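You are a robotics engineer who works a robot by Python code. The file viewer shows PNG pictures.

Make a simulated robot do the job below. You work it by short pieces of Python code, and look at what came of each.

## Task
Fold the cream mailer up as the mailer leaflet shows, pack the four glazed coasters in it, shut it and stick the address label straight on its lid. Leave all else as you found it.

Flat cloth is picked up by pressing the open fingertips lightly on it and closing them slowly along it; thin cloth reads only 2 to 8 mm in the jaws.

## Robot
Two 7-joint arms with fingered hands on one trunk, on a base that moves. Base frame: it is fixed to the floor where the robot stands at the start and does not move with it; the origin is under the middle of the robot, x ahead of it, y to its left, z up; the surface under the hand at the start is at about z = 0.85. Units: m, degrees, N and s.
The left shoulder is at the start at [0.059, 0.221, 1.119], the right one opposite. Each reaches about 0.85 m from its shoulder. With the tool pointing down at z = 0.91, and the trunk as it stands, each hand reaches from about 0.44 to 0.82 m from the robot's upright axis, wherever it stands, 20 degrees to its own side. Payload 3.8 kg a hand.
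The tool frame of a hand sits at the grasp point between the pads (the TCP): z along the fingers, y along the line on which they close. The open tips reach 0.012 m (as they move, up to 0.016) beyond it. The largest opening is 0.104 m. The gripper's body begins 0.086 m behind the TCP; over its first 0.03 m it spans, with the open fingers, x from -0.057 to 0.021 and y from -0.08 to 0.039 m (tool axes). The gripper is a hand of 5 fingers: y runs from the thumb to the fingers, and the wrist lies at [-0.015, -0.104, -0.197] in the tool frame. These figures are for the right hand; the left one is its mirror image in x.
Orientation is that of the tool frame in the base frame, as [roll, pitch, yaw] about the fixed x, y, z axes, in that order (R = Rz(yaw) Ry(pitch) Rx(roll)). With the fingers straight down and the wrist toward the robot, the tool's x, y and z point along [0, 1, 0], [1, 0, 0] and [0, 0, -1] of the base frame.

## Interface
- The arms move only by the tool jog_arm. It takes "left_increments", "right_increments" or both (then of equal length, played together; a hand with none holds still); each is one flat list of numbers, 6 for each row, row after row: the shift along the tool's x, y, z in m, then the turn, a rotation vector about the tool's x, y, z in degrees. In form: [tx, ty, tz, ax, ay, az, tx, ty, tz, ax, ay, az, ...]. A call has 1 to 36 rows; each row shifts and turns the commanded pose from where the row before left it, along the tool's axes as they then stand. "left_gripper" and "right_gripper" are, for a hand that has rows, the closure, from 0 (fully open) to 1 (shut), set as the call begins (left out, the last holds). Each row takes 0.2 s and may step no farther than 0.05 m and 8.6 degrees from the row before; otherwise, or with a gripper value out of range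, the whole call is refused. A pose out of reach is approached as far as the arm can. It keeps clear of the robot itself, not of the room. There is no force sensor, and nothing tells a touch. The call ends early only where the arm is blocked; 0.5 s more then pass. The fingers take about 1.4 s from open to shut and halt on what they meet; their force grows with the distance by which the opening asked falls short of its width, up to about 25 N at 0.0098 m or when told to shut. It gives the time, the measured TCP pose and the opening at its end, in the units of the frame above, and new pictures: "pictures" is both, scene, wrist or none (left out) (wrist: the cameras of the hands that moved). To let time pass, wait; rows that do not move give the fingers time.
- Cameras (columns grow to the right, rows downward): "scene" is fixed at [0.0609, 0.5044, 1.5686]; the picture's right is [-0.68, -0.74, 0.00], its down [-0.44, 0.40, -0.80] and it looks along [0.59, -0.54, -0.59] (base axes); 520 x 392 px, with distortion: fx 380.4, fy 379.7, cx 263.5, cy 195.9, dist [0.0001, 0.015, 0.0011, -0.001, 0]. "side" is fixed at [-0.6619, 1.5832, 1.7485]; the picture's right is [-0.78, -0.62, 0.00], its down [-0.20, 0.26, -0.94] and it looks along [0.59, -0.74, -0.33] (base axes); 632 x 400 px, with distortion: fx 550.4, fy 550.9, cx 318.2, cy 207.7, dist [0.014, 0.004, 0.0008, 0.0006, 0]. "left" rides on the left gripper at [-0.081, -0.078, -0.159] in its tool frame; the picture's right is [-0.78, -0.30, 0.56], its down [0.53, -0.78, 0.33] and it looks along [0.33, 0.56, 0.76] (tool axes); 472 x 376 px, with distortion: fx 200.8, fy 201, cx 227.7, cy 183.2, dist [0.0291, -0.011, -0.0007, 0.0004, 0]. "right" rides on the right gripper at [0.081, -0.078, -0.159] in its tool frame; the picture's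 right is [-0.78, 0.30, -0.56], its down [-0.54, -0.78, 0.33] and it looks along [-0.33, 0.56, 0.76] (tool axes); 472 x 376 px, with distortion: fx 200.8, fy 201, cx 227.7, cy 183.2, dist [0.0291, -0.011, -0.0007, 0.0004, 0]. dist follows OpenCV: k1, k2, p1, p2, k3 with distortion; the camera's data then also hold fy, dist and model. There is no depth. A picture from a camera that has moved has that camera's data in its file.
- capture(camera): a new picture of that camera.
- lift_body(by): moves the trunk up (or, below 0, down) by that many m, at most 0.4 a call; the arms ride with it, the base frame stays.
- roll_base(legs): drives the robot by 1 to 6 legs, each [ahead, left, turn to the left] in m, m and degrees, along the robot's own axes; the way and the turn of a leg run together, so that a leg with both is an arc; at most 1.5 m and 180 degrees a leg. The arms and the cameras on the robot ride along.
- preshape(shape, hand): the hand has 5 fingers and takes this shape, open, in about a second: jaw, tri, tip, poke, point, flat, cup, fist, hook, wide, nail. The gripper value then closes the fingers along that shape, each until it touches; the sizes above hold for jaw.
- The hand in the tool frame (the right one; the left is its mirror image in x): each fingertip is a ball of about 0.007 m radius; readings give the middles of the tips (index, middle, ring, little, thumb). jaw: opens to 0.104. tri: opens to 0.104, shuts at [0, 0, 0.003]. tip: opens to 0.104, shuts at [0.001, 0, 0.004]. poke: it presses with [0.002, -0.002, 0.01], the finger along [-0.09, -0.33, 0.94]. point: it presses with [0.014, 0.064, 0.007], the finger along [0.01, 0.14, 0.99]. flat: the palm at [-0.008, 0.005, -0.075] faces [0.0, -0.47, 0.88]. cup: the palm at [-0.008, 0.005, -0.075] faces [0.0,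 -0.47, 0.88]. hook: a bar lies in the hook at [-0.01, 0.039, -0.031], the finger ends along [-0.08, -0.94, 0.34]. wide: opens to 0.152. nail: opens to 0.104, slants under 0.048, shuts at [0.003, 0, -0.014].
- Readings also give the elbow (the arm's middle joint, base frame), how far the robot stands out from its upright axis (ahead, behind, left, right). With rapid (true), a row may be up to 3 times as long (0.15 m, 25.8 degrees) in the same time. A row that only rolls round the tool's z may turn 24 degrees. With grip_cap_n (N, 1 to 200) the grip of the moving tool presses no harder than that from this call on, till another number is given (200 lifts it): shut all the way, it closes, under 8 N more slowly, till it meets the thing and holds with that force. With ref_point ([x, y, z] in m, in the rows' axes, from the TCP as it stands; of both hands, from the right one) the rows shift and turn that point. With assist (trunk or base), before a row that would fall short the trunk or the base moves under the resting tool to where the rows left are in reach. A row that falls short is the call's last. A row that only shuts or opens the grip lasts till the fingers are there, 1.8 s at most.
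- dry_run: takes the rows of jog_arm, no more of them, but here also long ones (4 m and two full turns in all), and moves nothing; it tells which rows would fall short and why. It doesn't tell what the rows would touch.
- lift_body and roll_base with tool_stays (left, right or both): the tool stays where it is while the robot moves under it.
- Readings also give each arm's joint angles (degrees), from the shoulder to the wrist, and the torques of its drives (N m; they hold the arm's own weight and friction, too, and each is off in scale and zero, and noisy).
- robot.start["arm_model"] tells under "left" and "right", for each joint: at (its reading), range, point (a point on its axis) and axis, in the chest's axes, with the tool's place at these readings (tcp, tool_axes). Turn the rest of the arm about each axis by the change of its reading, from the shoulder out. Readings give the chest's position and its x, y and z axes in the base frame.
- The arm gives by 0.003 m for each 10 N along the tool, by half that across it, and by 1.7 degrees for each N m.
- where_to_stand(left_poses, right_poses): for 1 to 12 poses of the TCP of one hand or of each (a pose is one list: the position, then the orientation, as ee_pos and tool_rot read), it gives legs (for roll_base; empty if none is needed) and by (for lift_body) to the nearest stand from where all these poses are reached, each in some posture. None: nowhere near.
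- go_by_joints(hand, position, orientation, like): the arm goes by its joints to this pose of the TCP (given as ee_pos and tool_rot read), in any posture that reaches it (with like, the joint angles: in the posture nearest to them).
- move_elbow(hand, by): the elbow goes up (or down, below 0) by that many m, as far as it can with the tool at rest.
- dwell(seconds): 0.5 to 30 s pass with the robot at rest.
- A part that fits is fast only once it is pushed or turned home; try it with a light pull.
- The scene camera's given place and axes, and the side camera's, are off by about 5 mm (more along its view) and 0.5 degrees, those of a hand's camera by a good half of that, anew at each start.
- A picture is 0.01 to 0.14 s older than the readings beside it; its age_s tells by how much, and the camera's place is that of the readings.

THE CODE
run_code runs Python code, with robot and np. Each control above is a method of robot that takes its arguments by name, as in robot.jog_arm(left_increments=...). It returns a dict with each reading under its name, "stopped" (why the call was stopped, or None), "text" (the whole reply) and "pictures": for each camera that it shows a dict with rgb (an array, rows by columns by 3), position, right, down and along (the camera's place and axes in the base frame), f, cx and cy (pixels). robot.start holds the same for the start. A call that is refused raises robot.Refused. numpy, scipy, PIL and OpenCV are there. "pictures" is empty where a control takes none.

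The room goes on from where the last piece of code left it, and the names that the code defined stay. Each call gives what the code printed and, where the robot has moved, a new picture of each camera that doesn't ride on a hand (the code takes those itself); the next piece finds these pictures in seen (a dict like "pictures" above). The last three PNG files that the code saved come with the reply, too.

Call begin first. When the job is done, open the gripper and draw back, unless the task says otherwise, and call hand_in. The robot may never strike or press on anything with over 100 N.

Request:
begin()

```text
The code runs in /workdir/runs/start0.
t: 0.0
left_ee_pos: [0.5093, 0.1853, 1.0498]
left_tool_rot: [-180.0, 0.0, 90.0]
left_width: 0.1039
left_shape: jaw
left_fingertips: [[-0.0059, 0.0575, 0.003], [0.0109, 0.059, 0.0041], [0.0274, 0.0596, 0.0], [0.043, 0.0572, -0.0188], [-0.0002, -0.0589, 0.0023]]
left_joint angles: [65.3, 34.9, -24.6, 118.3, 43.6, -115.1, 39.2]
left_joint torques: [13.82, 1.57, 4.14, 1.55, -0.38, 0.59, -0.03]
left_elbow: [0.2765, 0.3779, 1.0038]
right_ee_pos: [0.4605, -0.3112, 1.0794]
right_tool_rot: [-180.0, -0.1, 90.1]
right_width: 0.1038
right_shape: jaw
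right_fingertips: [[0.0061, 0.0581, 0.0029], [-0.0115, 0.0583, 0.0037], [-0.0276, 0.059, 0.0002], [-0.0427, 0.0568, -0.0188], [-0.0001, -0.0593, 0.0017]]
right_joint angles: [62.5, 73.2, -18.8, 122.4, -105.0, 96.5, -143.5]
right_joint torques: [7.15, 5.97, 8.2, -0.29, -0.37, -0.67, 0.1]
right_elbow: [0.1498, -0.4975, 1.0841]
trunk travel left (down, up): [-0.2, 0.256]
robot x, y, heading: [0.0008, 0.0019, 0.1]
stands out: [0.586, 0.316, 0.454, 0.574]
chest position: [0.0203, -0.0015, 1.1266]
chest axes: [[0.9851, 0.0, -0.1722], [0.0, 1.0, 0.0], [0.1722, 0.0, 0.9851]]
at 0 s; pictures: scene, side
```

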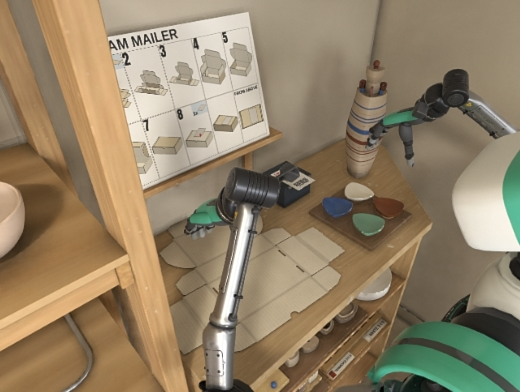

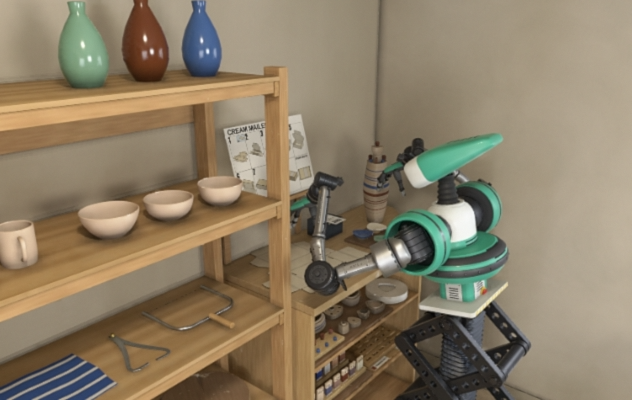

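```python
import numpy as np, cv2, json
from PIL import Image
print(robot.start.keys())
print(robot.start['arm_model'])
def save(p,name,s=2,crop=None):
    im=p['rgb'] if isinstance(p,dict) else p
    if crop: im=im[crop[1]:crop[3],crop[0]:crop[2]]
    im=cv2.resize(im,None,fx=s,fy=s,interpolation=cv2.INTER_CUBIC)
    Image.fromarray(im).save(name)
P={}
for c in ['scene','left','right']:
    r=robot.capture(camera=c); P[c]=r['pictures'][c]; print({k:v for k,v in P[c].items() if k!='rgb'})
    save(P[c],c+'.png',2.5)
```

```text
dict_keys(['stopped', 'text', 't', 'left_ee_pos', 'left_tool_rot', 'left_width', 'left_shape', 'left_fingertips', 'left_joint angles', 'left_joint torques', 'left_elbow', 'right_ee_pos', 'right_tool_rot', 'right_width', 'right_shape', 'right_fingertips', 'right_joint angles', 'right_joint torques', 'right_elbow', 'trunk travel left (down, up)', 'robot x, y, heading', 'stands out', 'chest position', 'chest axes', 'pictures', 'arm_model'])
{'left': {'at': [65.33, 34.85, -24.63, 118.35, 43.59, -115.07, 39.18], 'range': [[-66.0, 170.0], [-23.0, 147.0], [-147.0, 147.0], [2.0, 144.0], [-164.0, 164.0], [-115.0, 115.0], [-172.0, 172.0]], 'point': [[0.0397, 0.1521, 0.0002], [0.0397, 0.2211, 0.0002], [0.105, 0.2712, -0.0298], [0.2751, 0.3779, -0.0783], [0.3207, 0.3279, 0.0072], [0.3587, 0.2003, 0.1861], [0.3988, 0.2003, 0.1486]], 'axis': [[0.0, -1.0, 0.0], [0.4172, 0.0, 0.9088], [-0.7458, -0.5715, 0.3424], [0.2983, -0.746, -0.5954], [-0.1701, 0.5723, -0.8022], [-0.4315, -0.7751, -0.4615], [-0.7304, 0.0, 0.6831]], 'slides': [False, False, False, False, False, False, False], 'tcp': [0.4955, 0.1853, 0.0098], 'tool_axes': [[0.0, 1.0, 0.0001], [0.9851, 0.0, 0.1722], [0.1722, 0.0001, -0.9851]]}, 'right': {'at': [62.49, 73.23, -18.76, 122.37, -104.99, 96.5, -143.54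], 'range': [[-66.0, 170.0], [-23.0, 147.0], [-147.0, 147.0], [2.0, 144.0], [-164.0, 164.0], [-115.0, 115.0], [-172.0, 172.0]], 'point': [[0.0397, -0.152, 0.0002], [0.0397, -0.2211, 0.0002], [0.0621, -0.3049, -0.0114], [0.1354, -0.4979, -0.018], [0.2016, -0.4583, 0.059], [0.3049, -0.3265, 0.2064], [0.3451, -0.3265, 0.1688]], 'axis': [[0.0, -1.0, 0.0], [-0.4617, 0.0, -0.887], [0.2559, -0.9575, -0.1332], [-0.6557, -0.2731, 0.7039], [0.4629, 0.591, 0.6606], [-0.4066, 0.8038, -0.4342], [0.7301, 0.0002, -0.6833]], 'slides': [False, False, False, False, False, False, False], 'tcp': [0.4417, -0.3115, 0.03], 'tool_axes': [[-0.0007, 1.0, -0.0004], [0.9851, 0.0007, 0.1719], [0.1719, -0.0003, -0.9851]]}}
{'position': array([0.0609, 0.5044, 1.5686]), 'right': array([-0.6772, -0.7358,  0.    ]), 'down': array([-0.4372,  0.4025, -0.8043]), 'along': array([ 0.5918, -0.5447, -0.5943]), 'f': 380.4, 'cx': 263.5, 'cy': 195.9, 'fy': 379.7, 'dist': array([ 0.0001,  0.015 ,  0.0011, -0.001 ,  0.    ]), 'model': 'radial', 'age_s': 0.017}
{'position': array([0.4309, 0.1034, 1.2083]), 'right': array([-0.2936, -0.7768, -0.5571]), 'down': array([-0.7775,  0.5331, -0.3337]), 'along': array([ 0.5562,  0.3352, -0.7604]), 'f': 200.8, 'cx': 227.7, 'cy': 183.2, 'fy': 201.0, 'dist': array([ 0.0291, -0.011 , -0.0007,  0.0004,  0.    ]), 'model': 'radial', 'age_s': 0.036}
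{'position': array([ 0.3815, -0.2301,  1.2398]), 'right': array([ 0.2959, -0.7759,  0.5572]), 'down': array([-0.7775, -0.5345, -0.3314]), 'along': array([ 0.5549, -0.3352, -0.7615]), 'f': 200.8, 'cx': 227.7, 'cy': 183.2, 'fy': 201.0, 'dist': array([ 0.0291, -0.011 , -0.0007,  0.0004,  0.    ]), 'model': 'radial', 'age_s': 0.036}
at 0 s; pictures: scene.png, left.png, right.png
```

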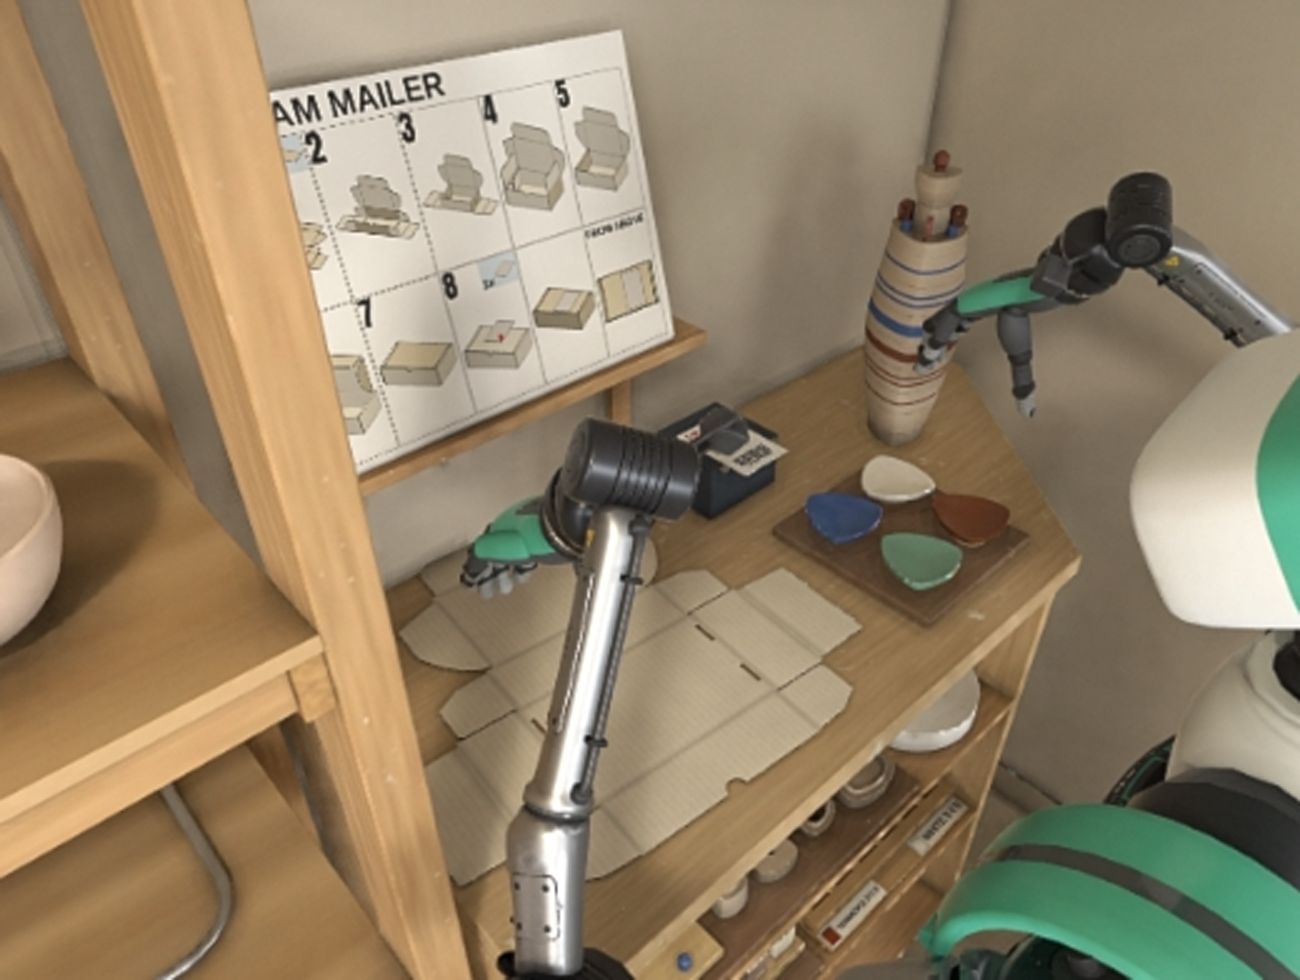

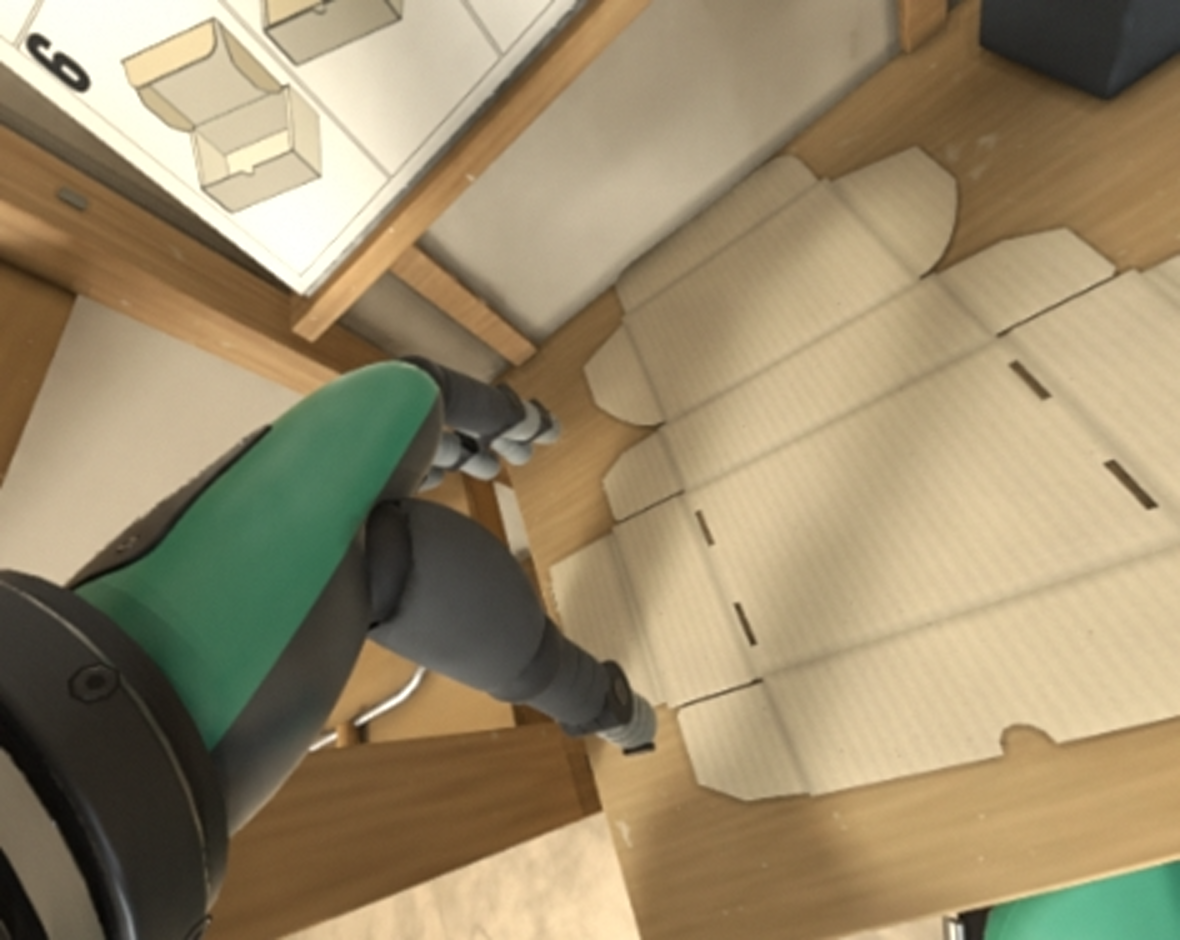

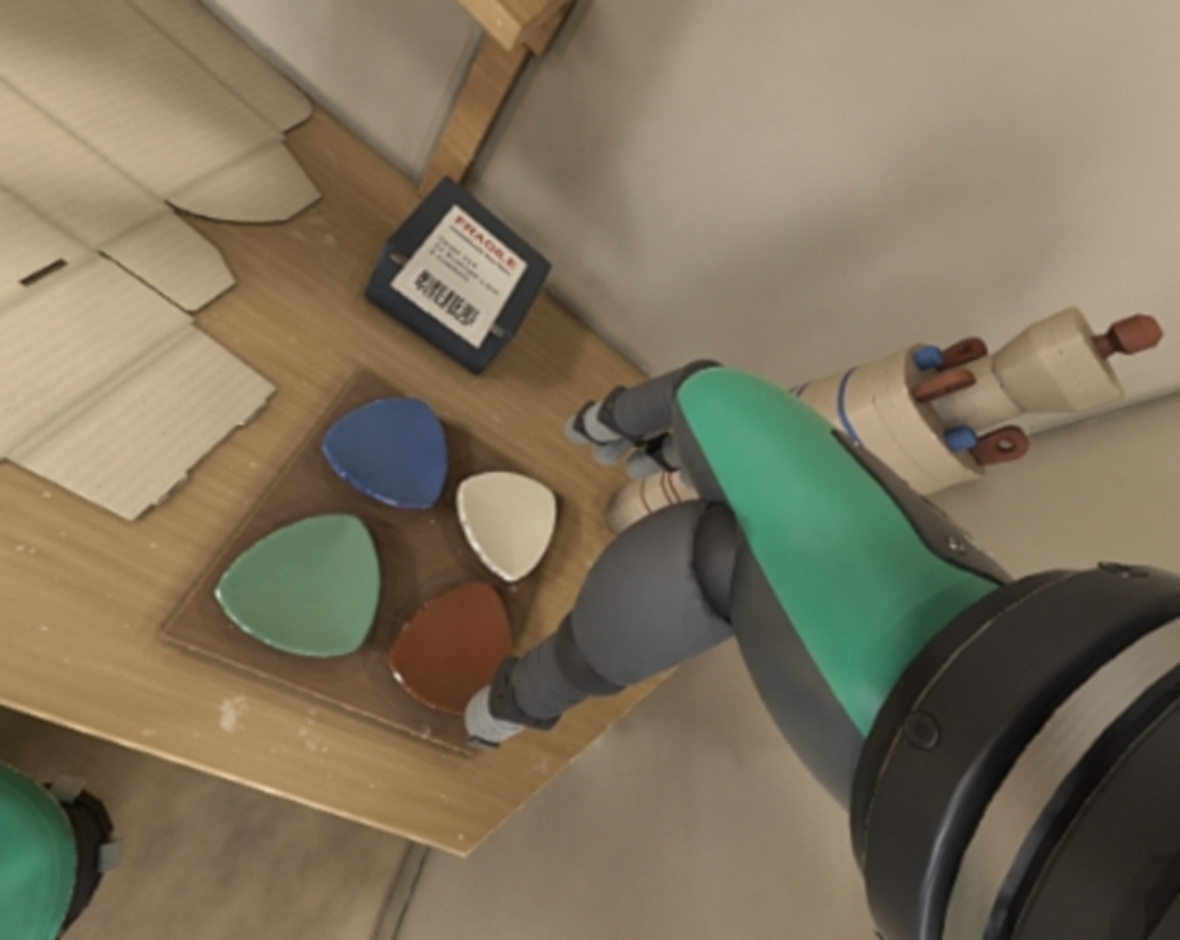

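```python
from scipy.spatial.transform import Rotation as Rot, Slerp
from scipy.optimize import least_squares
import pickle
S={'r':robot.start}
def upd(r):
    if 'left_ee_pos' in r: S['r']=r
    if r.get('stopped'): print('STOPPED:',r['stopped'])
    return r
def pose(h):
    r=S['r']; return np.array(r[h+'_ee_pos'],float), Rot.from_euler('xyz',r[h+'_tool_rot'],degrees=True).as_matrix()
def K(p): return np.array([[p['f'],0,p['cx']],[0,p.get('fy',p['f']),p['cy']],[0,0,1.]])
def Rc(p): return np.array([p['right'],p['down'],p['along']],float)
def ray(p,uv):
    n=cv2.undistortPoints(np.array([[uv]],float),K(p),np.array(p['dist'],float))[0,0]
    d=Rc(p).T@np.array([n[0],n[1],1.]); return np.array(p['position'],float),d/np.linalg.norm(d)
def onz(p,uv,z):
    o,d=ray(p,uv); return o+d*(z-o[2])/d[2]
def proj(p,X):
    X=np.atleast_2d(np.array(X,float)); c=(X-p['position'])@Rc(p).T
    uv,_=cv2.projectPoints(c,np.zeros(3),np.zeros(3),K(p),np.array(p['dist'],float)); return uv[:,0]
def tri(*obs):
    A=np.zeros((3,3));b=np.zeros(3);R=[]
    for p,uv in obs:
        o,d=ray(p,uv);M=np.eye(3)-np.outer(d,d);A+=M;b+=M@o;R.append((o,M))
    X=np.linalg.solve(A,b); return X,[round(float(np.linalg.norm(M@(X-o))),4) for o,M in R]
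np.set_printoptions(precision=4,suppress=True,linewidth=160)
P['side']=robot.capture(camera='side')['pictures']['side']
sc=lambda u,v,s=2.5:((u+.5)/s-.5,(v+.5)/s-.5)
print('leaflet BL',tri((P['scene'],sc(358,475)),(P['left'],sc(303,292))))
print('slot',tri((P['scene'],sc(705,633)),(P['left'],sc(1030,380)),(P['right'],sc(43,272))))
print('tabcorner',tri((P['scene'],sc(783,568)),(P['right'],sc(276,388))))
print('tablecorner',tri((P['scene'],sc(1080,558)),(P['right'],sc(466,853))))
print('leaflet TR',tri((P['scene'],sc(621,31)),(P['side'],(301,115))))
print('leaflet BR',tri((P['scene'],sc(674,337)),(P['side'],(315,186))))
def ortho(p,z,x0,x1,y0,y1,res=0.0008):
    xs=np.arange(x1,x0,-res);ys=np.arange(y1,y0,-res)
    Y,X=np.meshgrid(ys,xs);pts=np.c_[X.ravel(),Y.ravel(),np.full(X.size,z)]
    c=(pts-p['position'])@Rc(p).T
    zz=np.maximum(c[:,2],1e-3);x=c[:,0]/zz;y=c[:,1]/zz;r2=x*x+y*y;k1,k2,p1,p2,k3=p['dist']
    rad=1+k1*r2+k2*r2*r2
    u=p['f']*(x*rad+2*p1*x*y+p2*(r2+2*x*x))+p['cx'];v=p['fy']*(y*rad+p1*(r2+2*y*y)+2*p2*x*y)+p['cy']
    bad=(c[:,2]<0.01)|(r2>3.5);u[bad]=-10
    im=cv2.remap(p['rgb'],u.reshape(X.shape).astype('f4'),v.reshape(X.shape).astype('f4'),cv2.INTER_CUBIC)
    im=np.ascontiguousarray(im)
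    for xx in np.arange(np.ceil(x0/.05)*.05,x1,.05):
        r=int(round((x1-xx)/res));cv2.putText(im,'%.2f'%xx,(0,r-2),0,.4,(255,0,0),1)
        for yy in np.arange(np.ceil(y0/.05)*.05,y1,.05):
            cc=int(round((y1-yy)/res));cv2.drawMarker(im,(cc,r),(255,0,0),cv2.MARKER_CROSS,7,1)
    for yy in np.arange(np.ceil(y0/.05)*.05,y1,.05):
        cc=int(round((y1-yy)/res));cv2.putText(im,'%.2f'%yy,(cc-12,10),0,.4,(255,0,0),1)
    return im
for c in ['left','right','scene']:
    Image.fromarray(ortho(P[c],0.85,0.25,0.85,-0.6,0.5)).save('o_'+c+'.png')
```

```text
leaflet BL (array([0.6939, 0.257 , 1.1135]), [0.0025, 0.0025])
slot (array([ 0.5526, -0.0211,  0.8533]), [0.0059, 0.0061, 0.0018])
tabcorner (array([ 0.5691, -0.158 ,  0.8484]), [0.0023, 0.0023])
tablecorner (array([ 0.3475, -0.4319,  0.8472]), [0.0042, 0.0042])
leaflet TR (array([ 0.7683, -0.1013,  1.3851]), [0.009, 0.009])
leaflet BR (array([ 0.7465, -0.1559,  1.0737]), [0.0066, 0.0066])
at 0 s; pictures: o_left.png, o_right.png, o_scene.png
```

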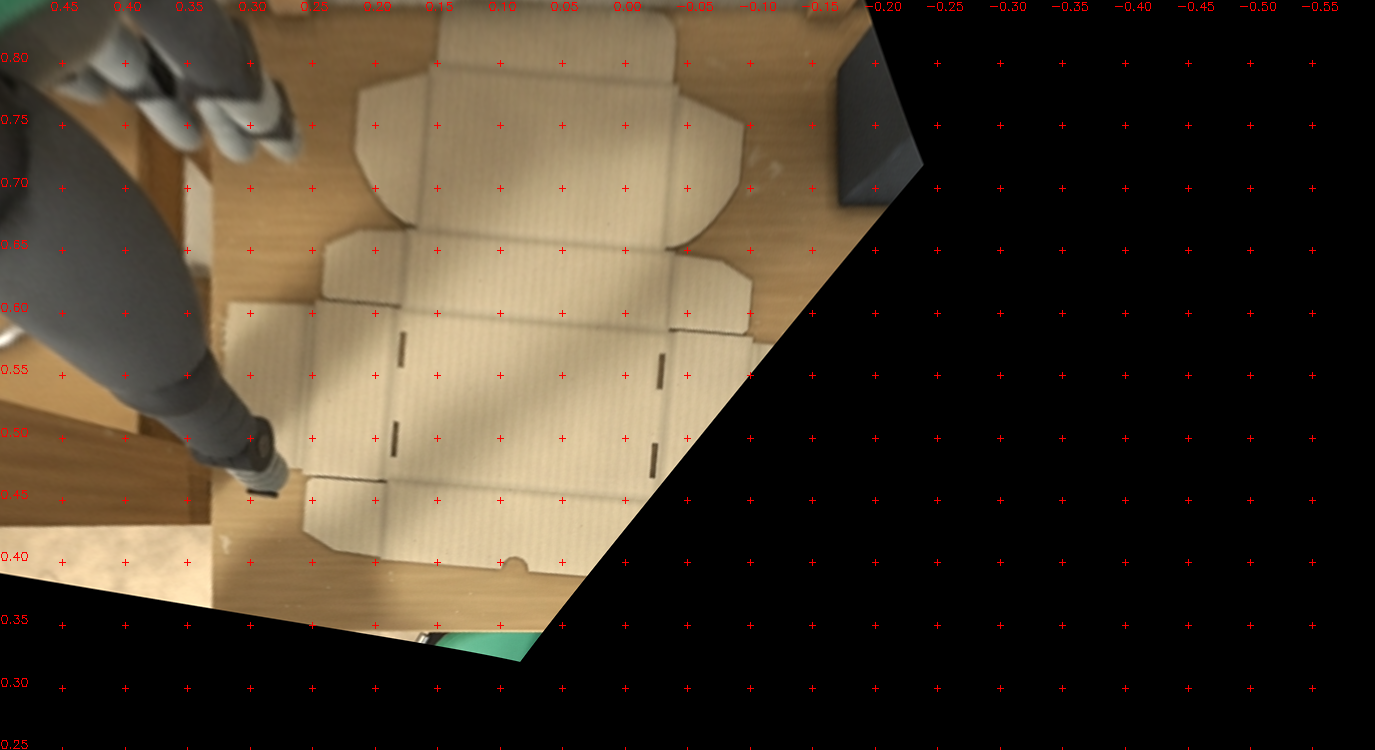

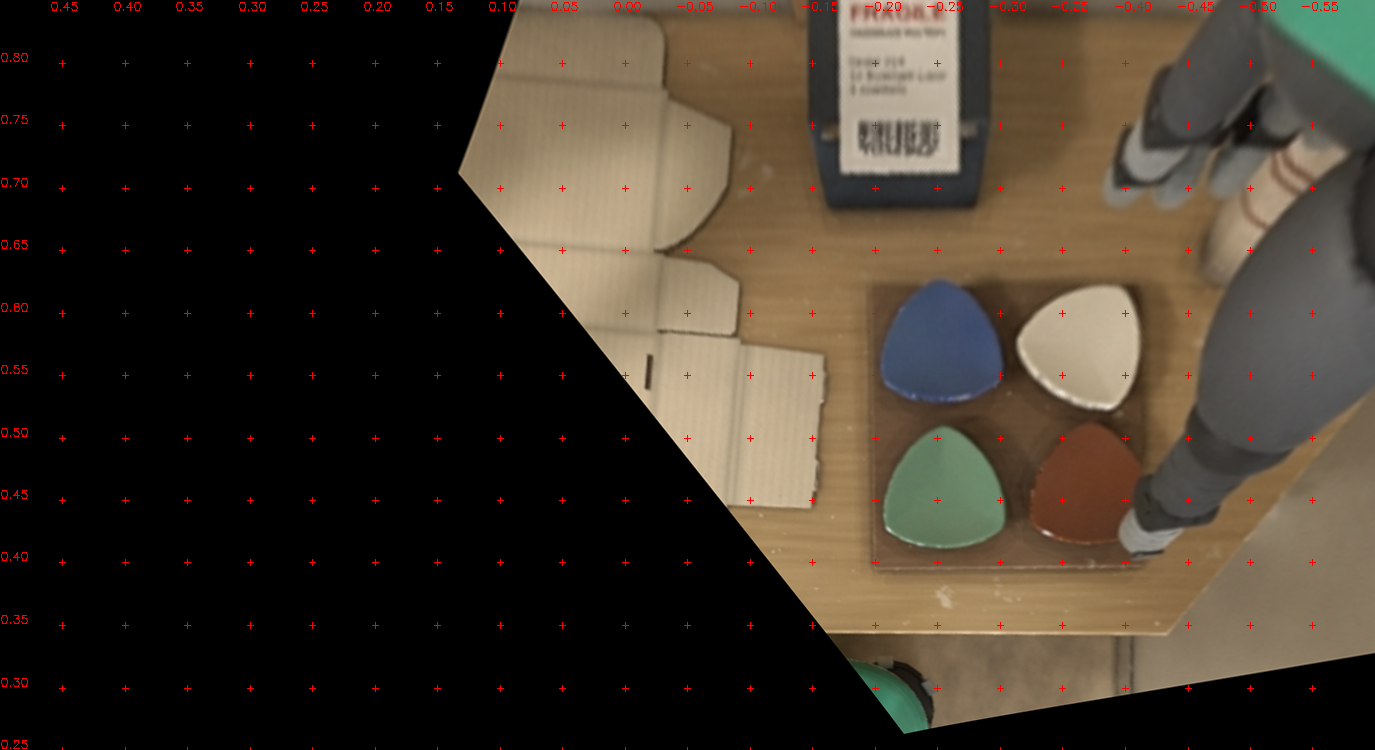

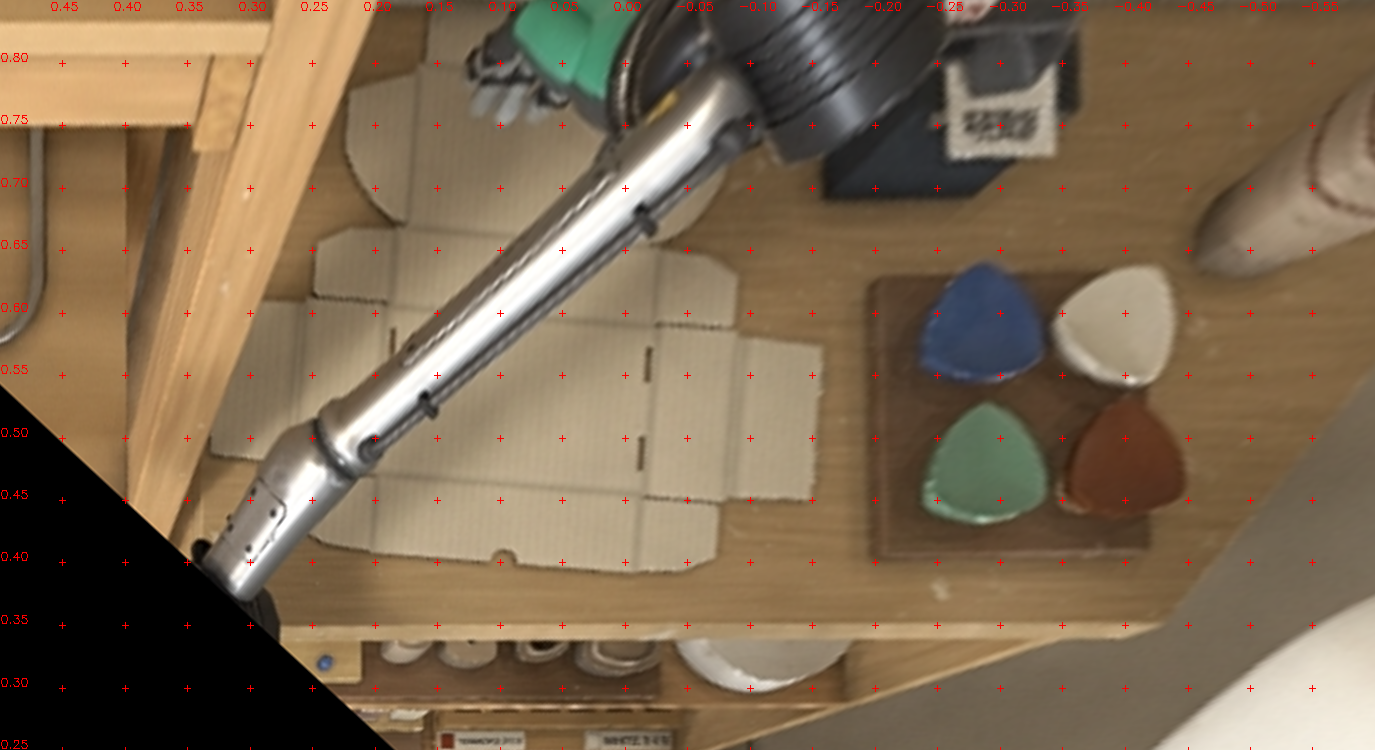

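```python
CMD={h:pose(h) for h in ['left','right']}
def sync(h=None):
    for k in ([h] if h else ['left','right']): CMD[k]=pose(k)
def eul(R): return Rot.from_matrix(R).as_euler('xyz',degrees=True)
def interp(p0,R0,p1,R1,n):
    rv=Rot.from_matrix(R0.T@R1).as_rotvec()
    return [(p0+(p1-p0)*i/n,R0@Rot.from_rotvec(rv*i/n).as_matrix()) for i in range(1,n+1)]
def nsteps(a,b,v,w):
    return max(1,int(np.ceil(np.linalg.norm(a[0]-b[0])/v-1e-6)),int(np.ceil(np.degrees(Rot.from_matrix(a[1].T@b[1]).magnitude())/w-1e-6)))
def torows(cur,ps):
    rows=[];p,R=cur
    for q,Q in ps:
        rows+=list(R.T@(q-p))+list(np.degrees(Rot.from_matrix(R.T@Q).as_rotvec()));p,R=q,Q
    return [float(x) for x in rows]
def plan(L,Rr,v,w):
    W={}
    for h,x in (('left',L),('right',Rr)):
        if x is not None:
            if isinstance(x,tuple): x=[x]
            cur=CMD[h];o=[]
            for a in x:
                cur=(np.array(a[0],float) if a[0] is not None else cur[0],a[1] if a[1] is not None else cur[1]);o.append(cur)
            W[h]=o
    m=max(len(x) for x in W.values())
    for h in W: W[h]+=[W[h][-1]]*(m-len(W[h]))
    cur={h:CMD[h] for h in W};out={h:[] for h in W}
    for i in range(m):
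        n=max(nsteps(cur[h],W[h][i],v,w) for h in W)
        for h in W: out[h]+=interp(*cur[h],*W[h][i],n);cur[h]=W[h][i]
    return out
def go(L=None,R=None,gl=None,gr=None,v=0.03,w=7,cap=None,q=False,**kw):
    if L is None and gl is not None: L=(None,None)
    if R is None and gr is not None: R=(None,None)
    out=plan(L,R,v,w);n=len(next(iter(out.values())))
    for i in range(0,n,36):
        a=dict(kw)
        for h in out: a[h+'_increments']=torows(CMD[h],out[h][i:i+36])
        if gl is not None:a['left_gripper']=float(gl)
        if gr is not None:a['right_gripper']=float(gr)
        if cap is not None:a['grip_cap_n']=cap
        r=upd(robot.jog_arm(**a))
        for h in out: CMD[h]=out[h][i:i+36][-1]
        if r['stopped'] or 'short' in r['text']:
            print(r['text'][:600]);
            for h in out: sync(h)
            return False
    if not q:
        for h in out: st(h)
    return True
def st(h):
    p,R=pose(h);r=S['r']
    print(h,'p',p,'err mm',np.round((p-CMD[h][0])*1000,1),'rot err',np.round(np.degrees(Rot.from_matrix(R@CMD[h][1].T).as_rotvec()),1),'w',r[h+'_width'],'q',r[h+'_joint angles'],'elb',r[h+'_elbow'])
def dry(L=None,R=None):
    out=plan(L,R,0.5,60)
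    r=robot.dry_run(**{h+'_increments':torows(CMD[h],out[h]) for h in out});print(r['text'][:900]);return r
def cap(c):
    P[c]=robot.capture(camera=c)['pictures'][c];return P[c]
CAM={}
for h in ['left','right']:
    p,R=pose(h);CAM[h]=(R.T@(P[h]['position']-p),R.T@Rc(P[h]).T);print(h,CAM[h])
def nrm(v): v=np.array(v,float);return v/np.linalg.norm(v)
def frame(z,y):
    z=nrm(z);y=np.array(y,float);y=nrm(y-z*(y@z));return np.c_[np.cross(y,z),y,z]
def Rx(a):return Rot.from_euler('x',a,degrees=True).as_matrix()
def Ry(a):return Rot.from_euler('y',a,degrees=True).as_matrix()
def Rz(a):return Rot.from_euler('z',a,degrees=True).as_matrix()
R0=frame([0,0,-1],[1,0,0])
def aim(h,cpos,tgt,Rref):
    a=Rref@CAM[h][1][:,2];b=nrm(np.array(tgt)-cpos);ax=np.cross(a,b);R=Rot.from_rotvec(nrm(ax)*np.arccos(a@b)).as_matrix()@Rref
    return (np.array(cpos)-R@CAM[h][0],R)
print('post',tri((P['scene'],sc(322,640)),(P['side'],(281,203))))
t=aim('left',np.array([0.47,0.12,1.30]),[0.735,0.13,1.24],Ry(-40)@R0);print(t,eul(t[1]));dry(L=t)
t2=aim('right',np.array([0.47,-0.06,1.30]),[0.735,-0.03,1.24],Ry(-40)@R0);print(t2,eul(t2[1]));dry(R=t2)
```

```text
left (array([-0.0819, -0.0784, -0.1585]), array([[-0.7768,  0.5331,  0.3352],
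       [-0.2936, -0.7775,  0.5562],
       [ 0.5571,  0.3337,  0.7604]]))
right (array([ 0.0815, -0.0789, -0.1603]), array([[-0.7754, -0.5337, -0.3375],
       [ 0.2945, -0.7784,  0.5543],
       [-0.5586,  0.3305,  0.7609]]))
post (array([0.4373, 0.3928, 1.2069]), [0.0048, 0.0048])
(array([0.6494, 0.1459, 1.2284]), array([[ 0.2938,  0.7274,  0.6202],
       [ 0.9538, -0.1802, -0.2404],
       [-0.0631,  0.6622, -0.7467]])) [138.4346   3.6184  72.8815]
every row is in reach
left fingertips at the last pose, as now bent (base frame): [[0.692, 0.129, 1.266], [0.699, 0.145, 1.264], [0.702, 0.162, 1.267], [0.692, 0.181, 1.278], [0.608, 0.156, 1.189]]
(array([ 0.6524, -0.0562,  1.2274]), array([[-0.4283,  0.6943,  0.5784],
       [ 0.8987,  0.2602,  0.3531],
       [ 0.0946,  0.671 , -0.7354]])) [137.6193  -5.4287 115.4807]
every row is in reach
right fingertips at the last pose, as now bent (base frame): [[0.692, -0.035, 1.264], [0.701, -0.049, 1.263], [0.705, -0.066, 1.264], [0.7, -0.087, 1.275], [0.613, -0.071, 1.186]]
at 0 s; pictures: scene, side
```

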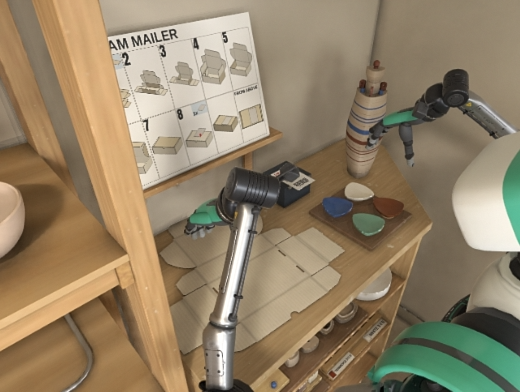

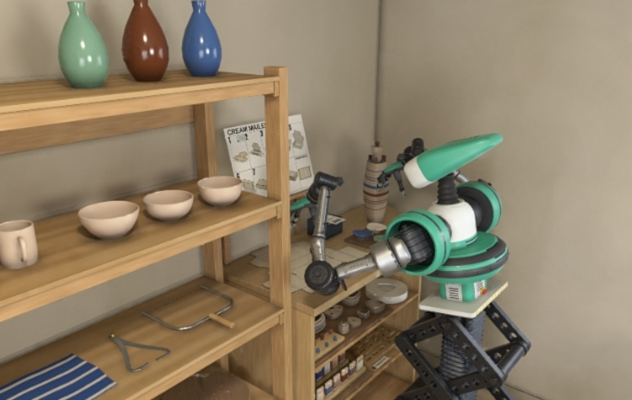

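```python
t=aim('left',np.array([0.44,0.10,1.30]),[0.735,0.10,1.24],Ry(-40)@R0)
go(L=t)
p=cap('left');save(p,'left.png',2.5)
```

```text
left p [0.6233 0.1189 1.2335] err mm [ 1.6 -0.1  1.2] rot err [0.  0.2 0.1] w 0.1039 q [76.8, 31.4, -25.7, 107.3, 39.5, -72.1, 26.8] elb [0.3037, 0.3641, 1.0448]
at 2 s; pictures: scene, side, left.png
```

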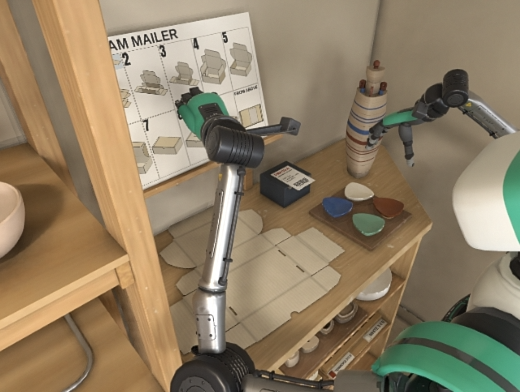

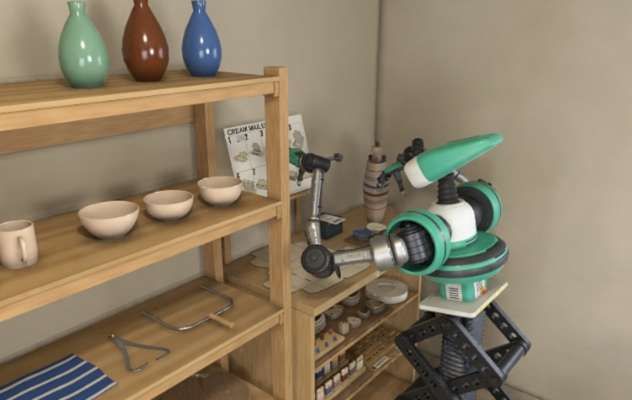

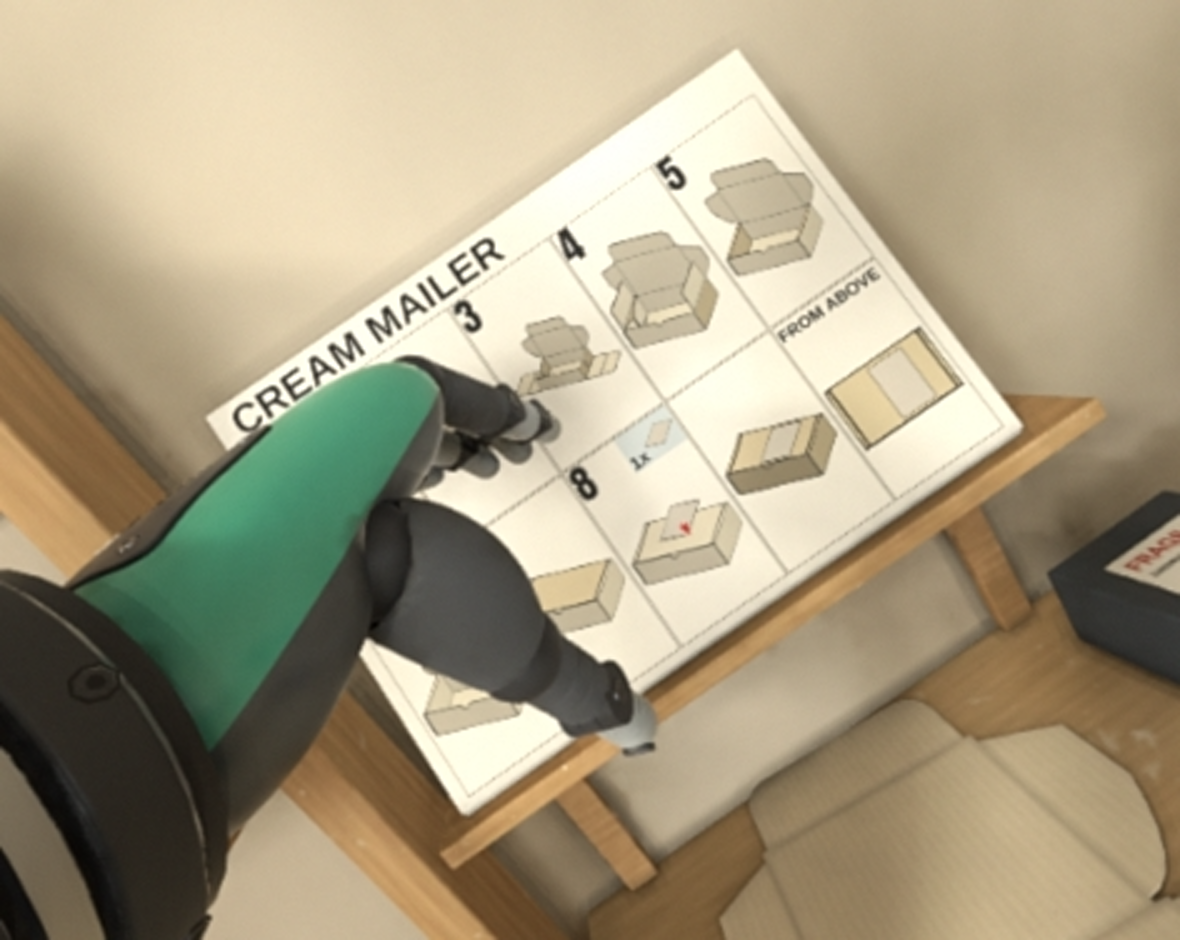

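```python
PL1=p; PS0=robot.start['pictures']['scene']
TR=tri((PS0,sc(621,31)),(PL1,sc(737,49)));BR=tri((PS0,sc(674,337)),(PL1,sc(1023,428)));print(TR,BR)
print('ledge R front',tri((PS0,sc(705,331)),(PL1,sc(1100,400))))
TR=TR[0];BR=BR[0]
up=nrm(TR-BR);n=nrm(np.cross([0,1,0],up))
def onplane(p,uv,X0,n):
    o,d=ray(p,uv);return o+d*((X0-o)@n)/(d@n)
BL=onplane(PL1,sc(465,814),BR,n);TL=onplane(PL1,sc(207,415),BR,n);print(BL,TL)
def rect(p,O,U,V,w,h,res):
    a,b=np.meshgrid(np.arange(0,w,res),np.arange(0,h,res))
    pts=O+a.reshape(-1,1)*U+b.reshape(-1,1)*V
    c=(pts-p['position'])@Rc(p).T
    zz=np.maximum(c[:,2],1e-3);x=c[:,0]/zz;y=c[:,1]/zz;r2=x*x+y*y;k1,k2,p1,p2,k3=p['dist']
    rad=1+k1*r2+k2*r2*r2
    u=p['f']*(x*rad+2*p1*x*y+p2*(r2+2*x*x))+p['cx'];v=p['fy']*(y*rad+p1*(r2+2*y*y)+2*p2*x*y)+p['cy']
    u[(c[:,2]<0.01)|(r2>3.5)]=-10
    return np.ascontiguousarray(cv2.remap(p['rgb'],u.reshape(a.shape).astype('f4'),v.reshape(a.shape).astype('f4'),cv2.INTER_CUBIC))
def leaf(p,name):
    Image.fromarray(rect(p,TL,nrm(TR-TL),-up,0.40,0.32,0.0003)).save(name)
leaf(PL1,'leaf1.png')
```

```text
(array([ 0.8036, -0.1387,  1.3865]), [0.0067, 0.0067]) (array([ 0.8797, -0.2778,  0.9824]), [0.0029, 0.0029])
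ledge R front (array([ 0.5974, -0.054 ,  1.1791]), [0.0072, 0.0072])
[0.8799 0.379  0.9812] [0.8028 0.2792 1.3905]
at 2 s; pictures: leaf1.png
```

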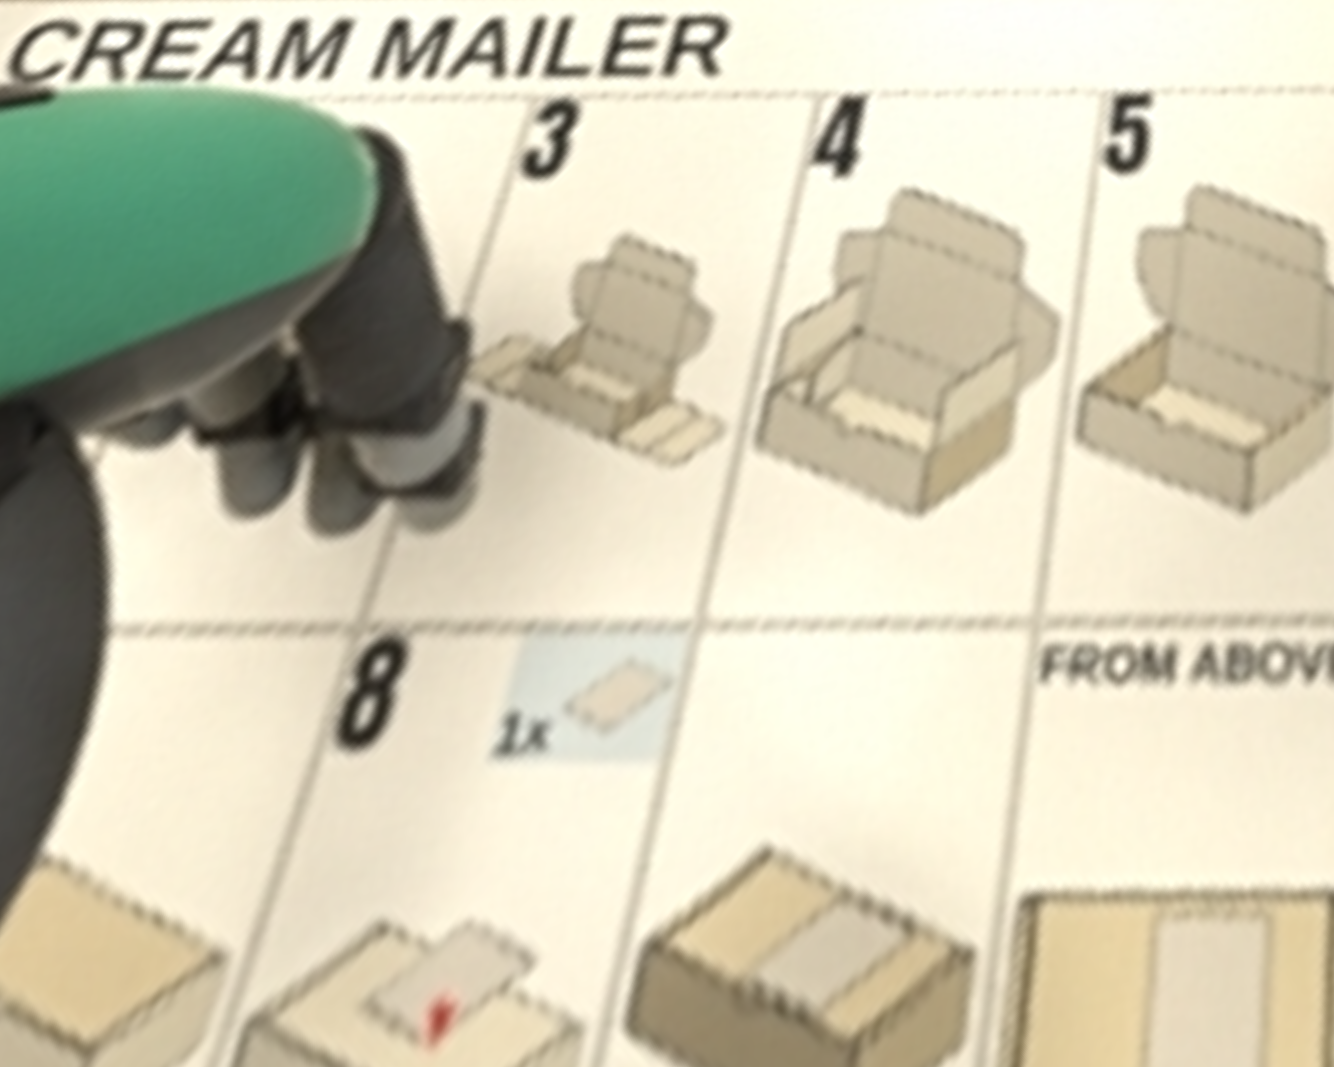

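```python
PL0=None
import os;print(os.listdir('.'))
# start left-camera pose
PL0=dict(PL1);PL0.update(position=np.array([0.4309,0.1034,1.2083]),right=np.array([-0.2936,-0.7768,-0.5571]),down=np.array([-0.7775,0.5331,-0.3337]),along=np.array([0.5562,0.3352,-0.7604]))
print('BL',tri((PL0,sc(303,292)),(PL1,sc(465,814))))
print('ledge L front',tri((PL0,sc(293,325)),(PL1,sc(443,855))))
print('post L foot',tri((PL0,sc(518,366)),(PL1,sc(632,888))))
print('post R foot',tri((PL0,sc(908,52)),(PL1,sc(1003,630))))
BL=tri((PL0,sc(303,292)),(PL1,sc(465,814)))[0]
def f(x):
    U=np.array([np.sin(x[0]),-np.cos(x[0]),0]);V=Rot.from_rotvec(U*x[1]).apply([0,0,1])
    pts=[BL,BL+U*x[2],BL+U*x[2]+V*x[3],BL+V*x[3]]
    f.pts=pts
    return (proj(PL1,pts)-np.array([sc(465,814),sc(1023,428),sc(737,49),sc(207,415)])).ravel()
s=least_squares(f,[0,-.2,.4,.3]);print(s.x,s.fun,np.array(f.pts))
BL,BR,TR,TL=f.pts;up=nrm(TL-BL)
def leaf(p,name):
    Image.fromarray(rect(p,TL,nrm(TR-TL),-up,s.x[2],s.x[3],0.0003)).save(name)
leaf(PL1,'leaf1.png')
```

```text
['now.json', '.link', 'o_scene.png', '.new', 'leaf1.png', '.mark', 'o_left.png', 'scene.png', '.shown', 'printed.txt', 'left.png', 'pics', 'o_right.png', 'right.png']
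BL (array([0.7115, 0.2704, 1.1045]), [0.0014, 0.0014])
ledge L front (array([0.6975, 0.2852, 1.1018]), [0.0022, 0.0022])
post L foot (array([0.8231, 0.2742, 0.8637]), [0.0003, 0.0003])
post R foot (array([ 0.8218, -0.1355,  0.8638]), [0.0005, 0.0005])
[-0.0043 -0.2554  0.4028  0.2901] [ 0.7839 -0.8132 -0.3281 -0.1911 -0.2253 -0.6137  0.5497  0.3902] [[ 0.7115  0.2704  1.1045]
 [ 0.7098 -0.1324  1.1045]
 [ 0.7831 -0.1327  1.3852]
 [ 0.7848  0.2701  1.3852]]
at 2 s; pictures: leaf1.png
```

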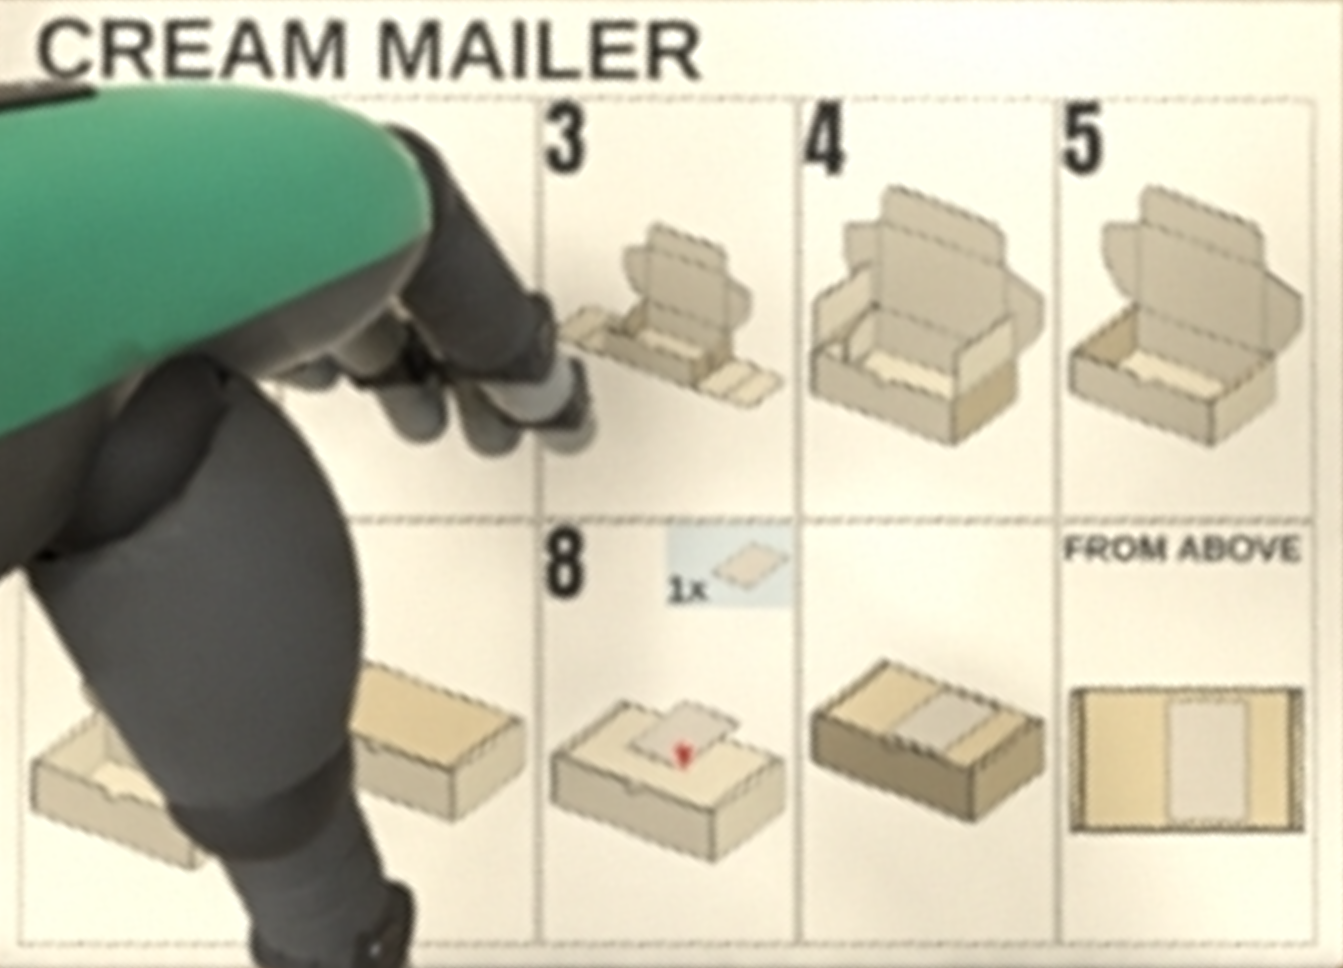

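```python
R=Ry(-22)@Rz(12)@R0;cp=np.array([0.52,0.16,1.29]);t=(cp-R@CAM['left'][0],R);print(t[0])
go(L=(np.array([0.60,0.2,1.19]),R),gl=1)
go(L=t)
p=cap('left');save(p,'left.png',2.5);leaf(p,'leaf2.png')
```

```text
[0.6347 0.2564 1.1654]
left p [0.6007 0.1997 1.1906] err mm [ 0.7 -0.3  0.6] rot err [ 0.2 -0.2 -0. ] w 0.056 q [84.5, 32.2, -31.2, 104.5, 30.1, -104.1, 42.7] elb [0.313, 0.3641, 1.0776]
left p [0.6357 0.257  1.1676] err mm [1.  0.6 2.2] rot err [ 0.1 -0.2 -0. ] w 0.0 q [79.8, 36.9, -27.8, 99.3, 31.5, -94.8, 36.9] elb [0.2975, 0.3878, 1.0613]
at 6 s; pictures: scene, side, left.png, leaf2.png
```

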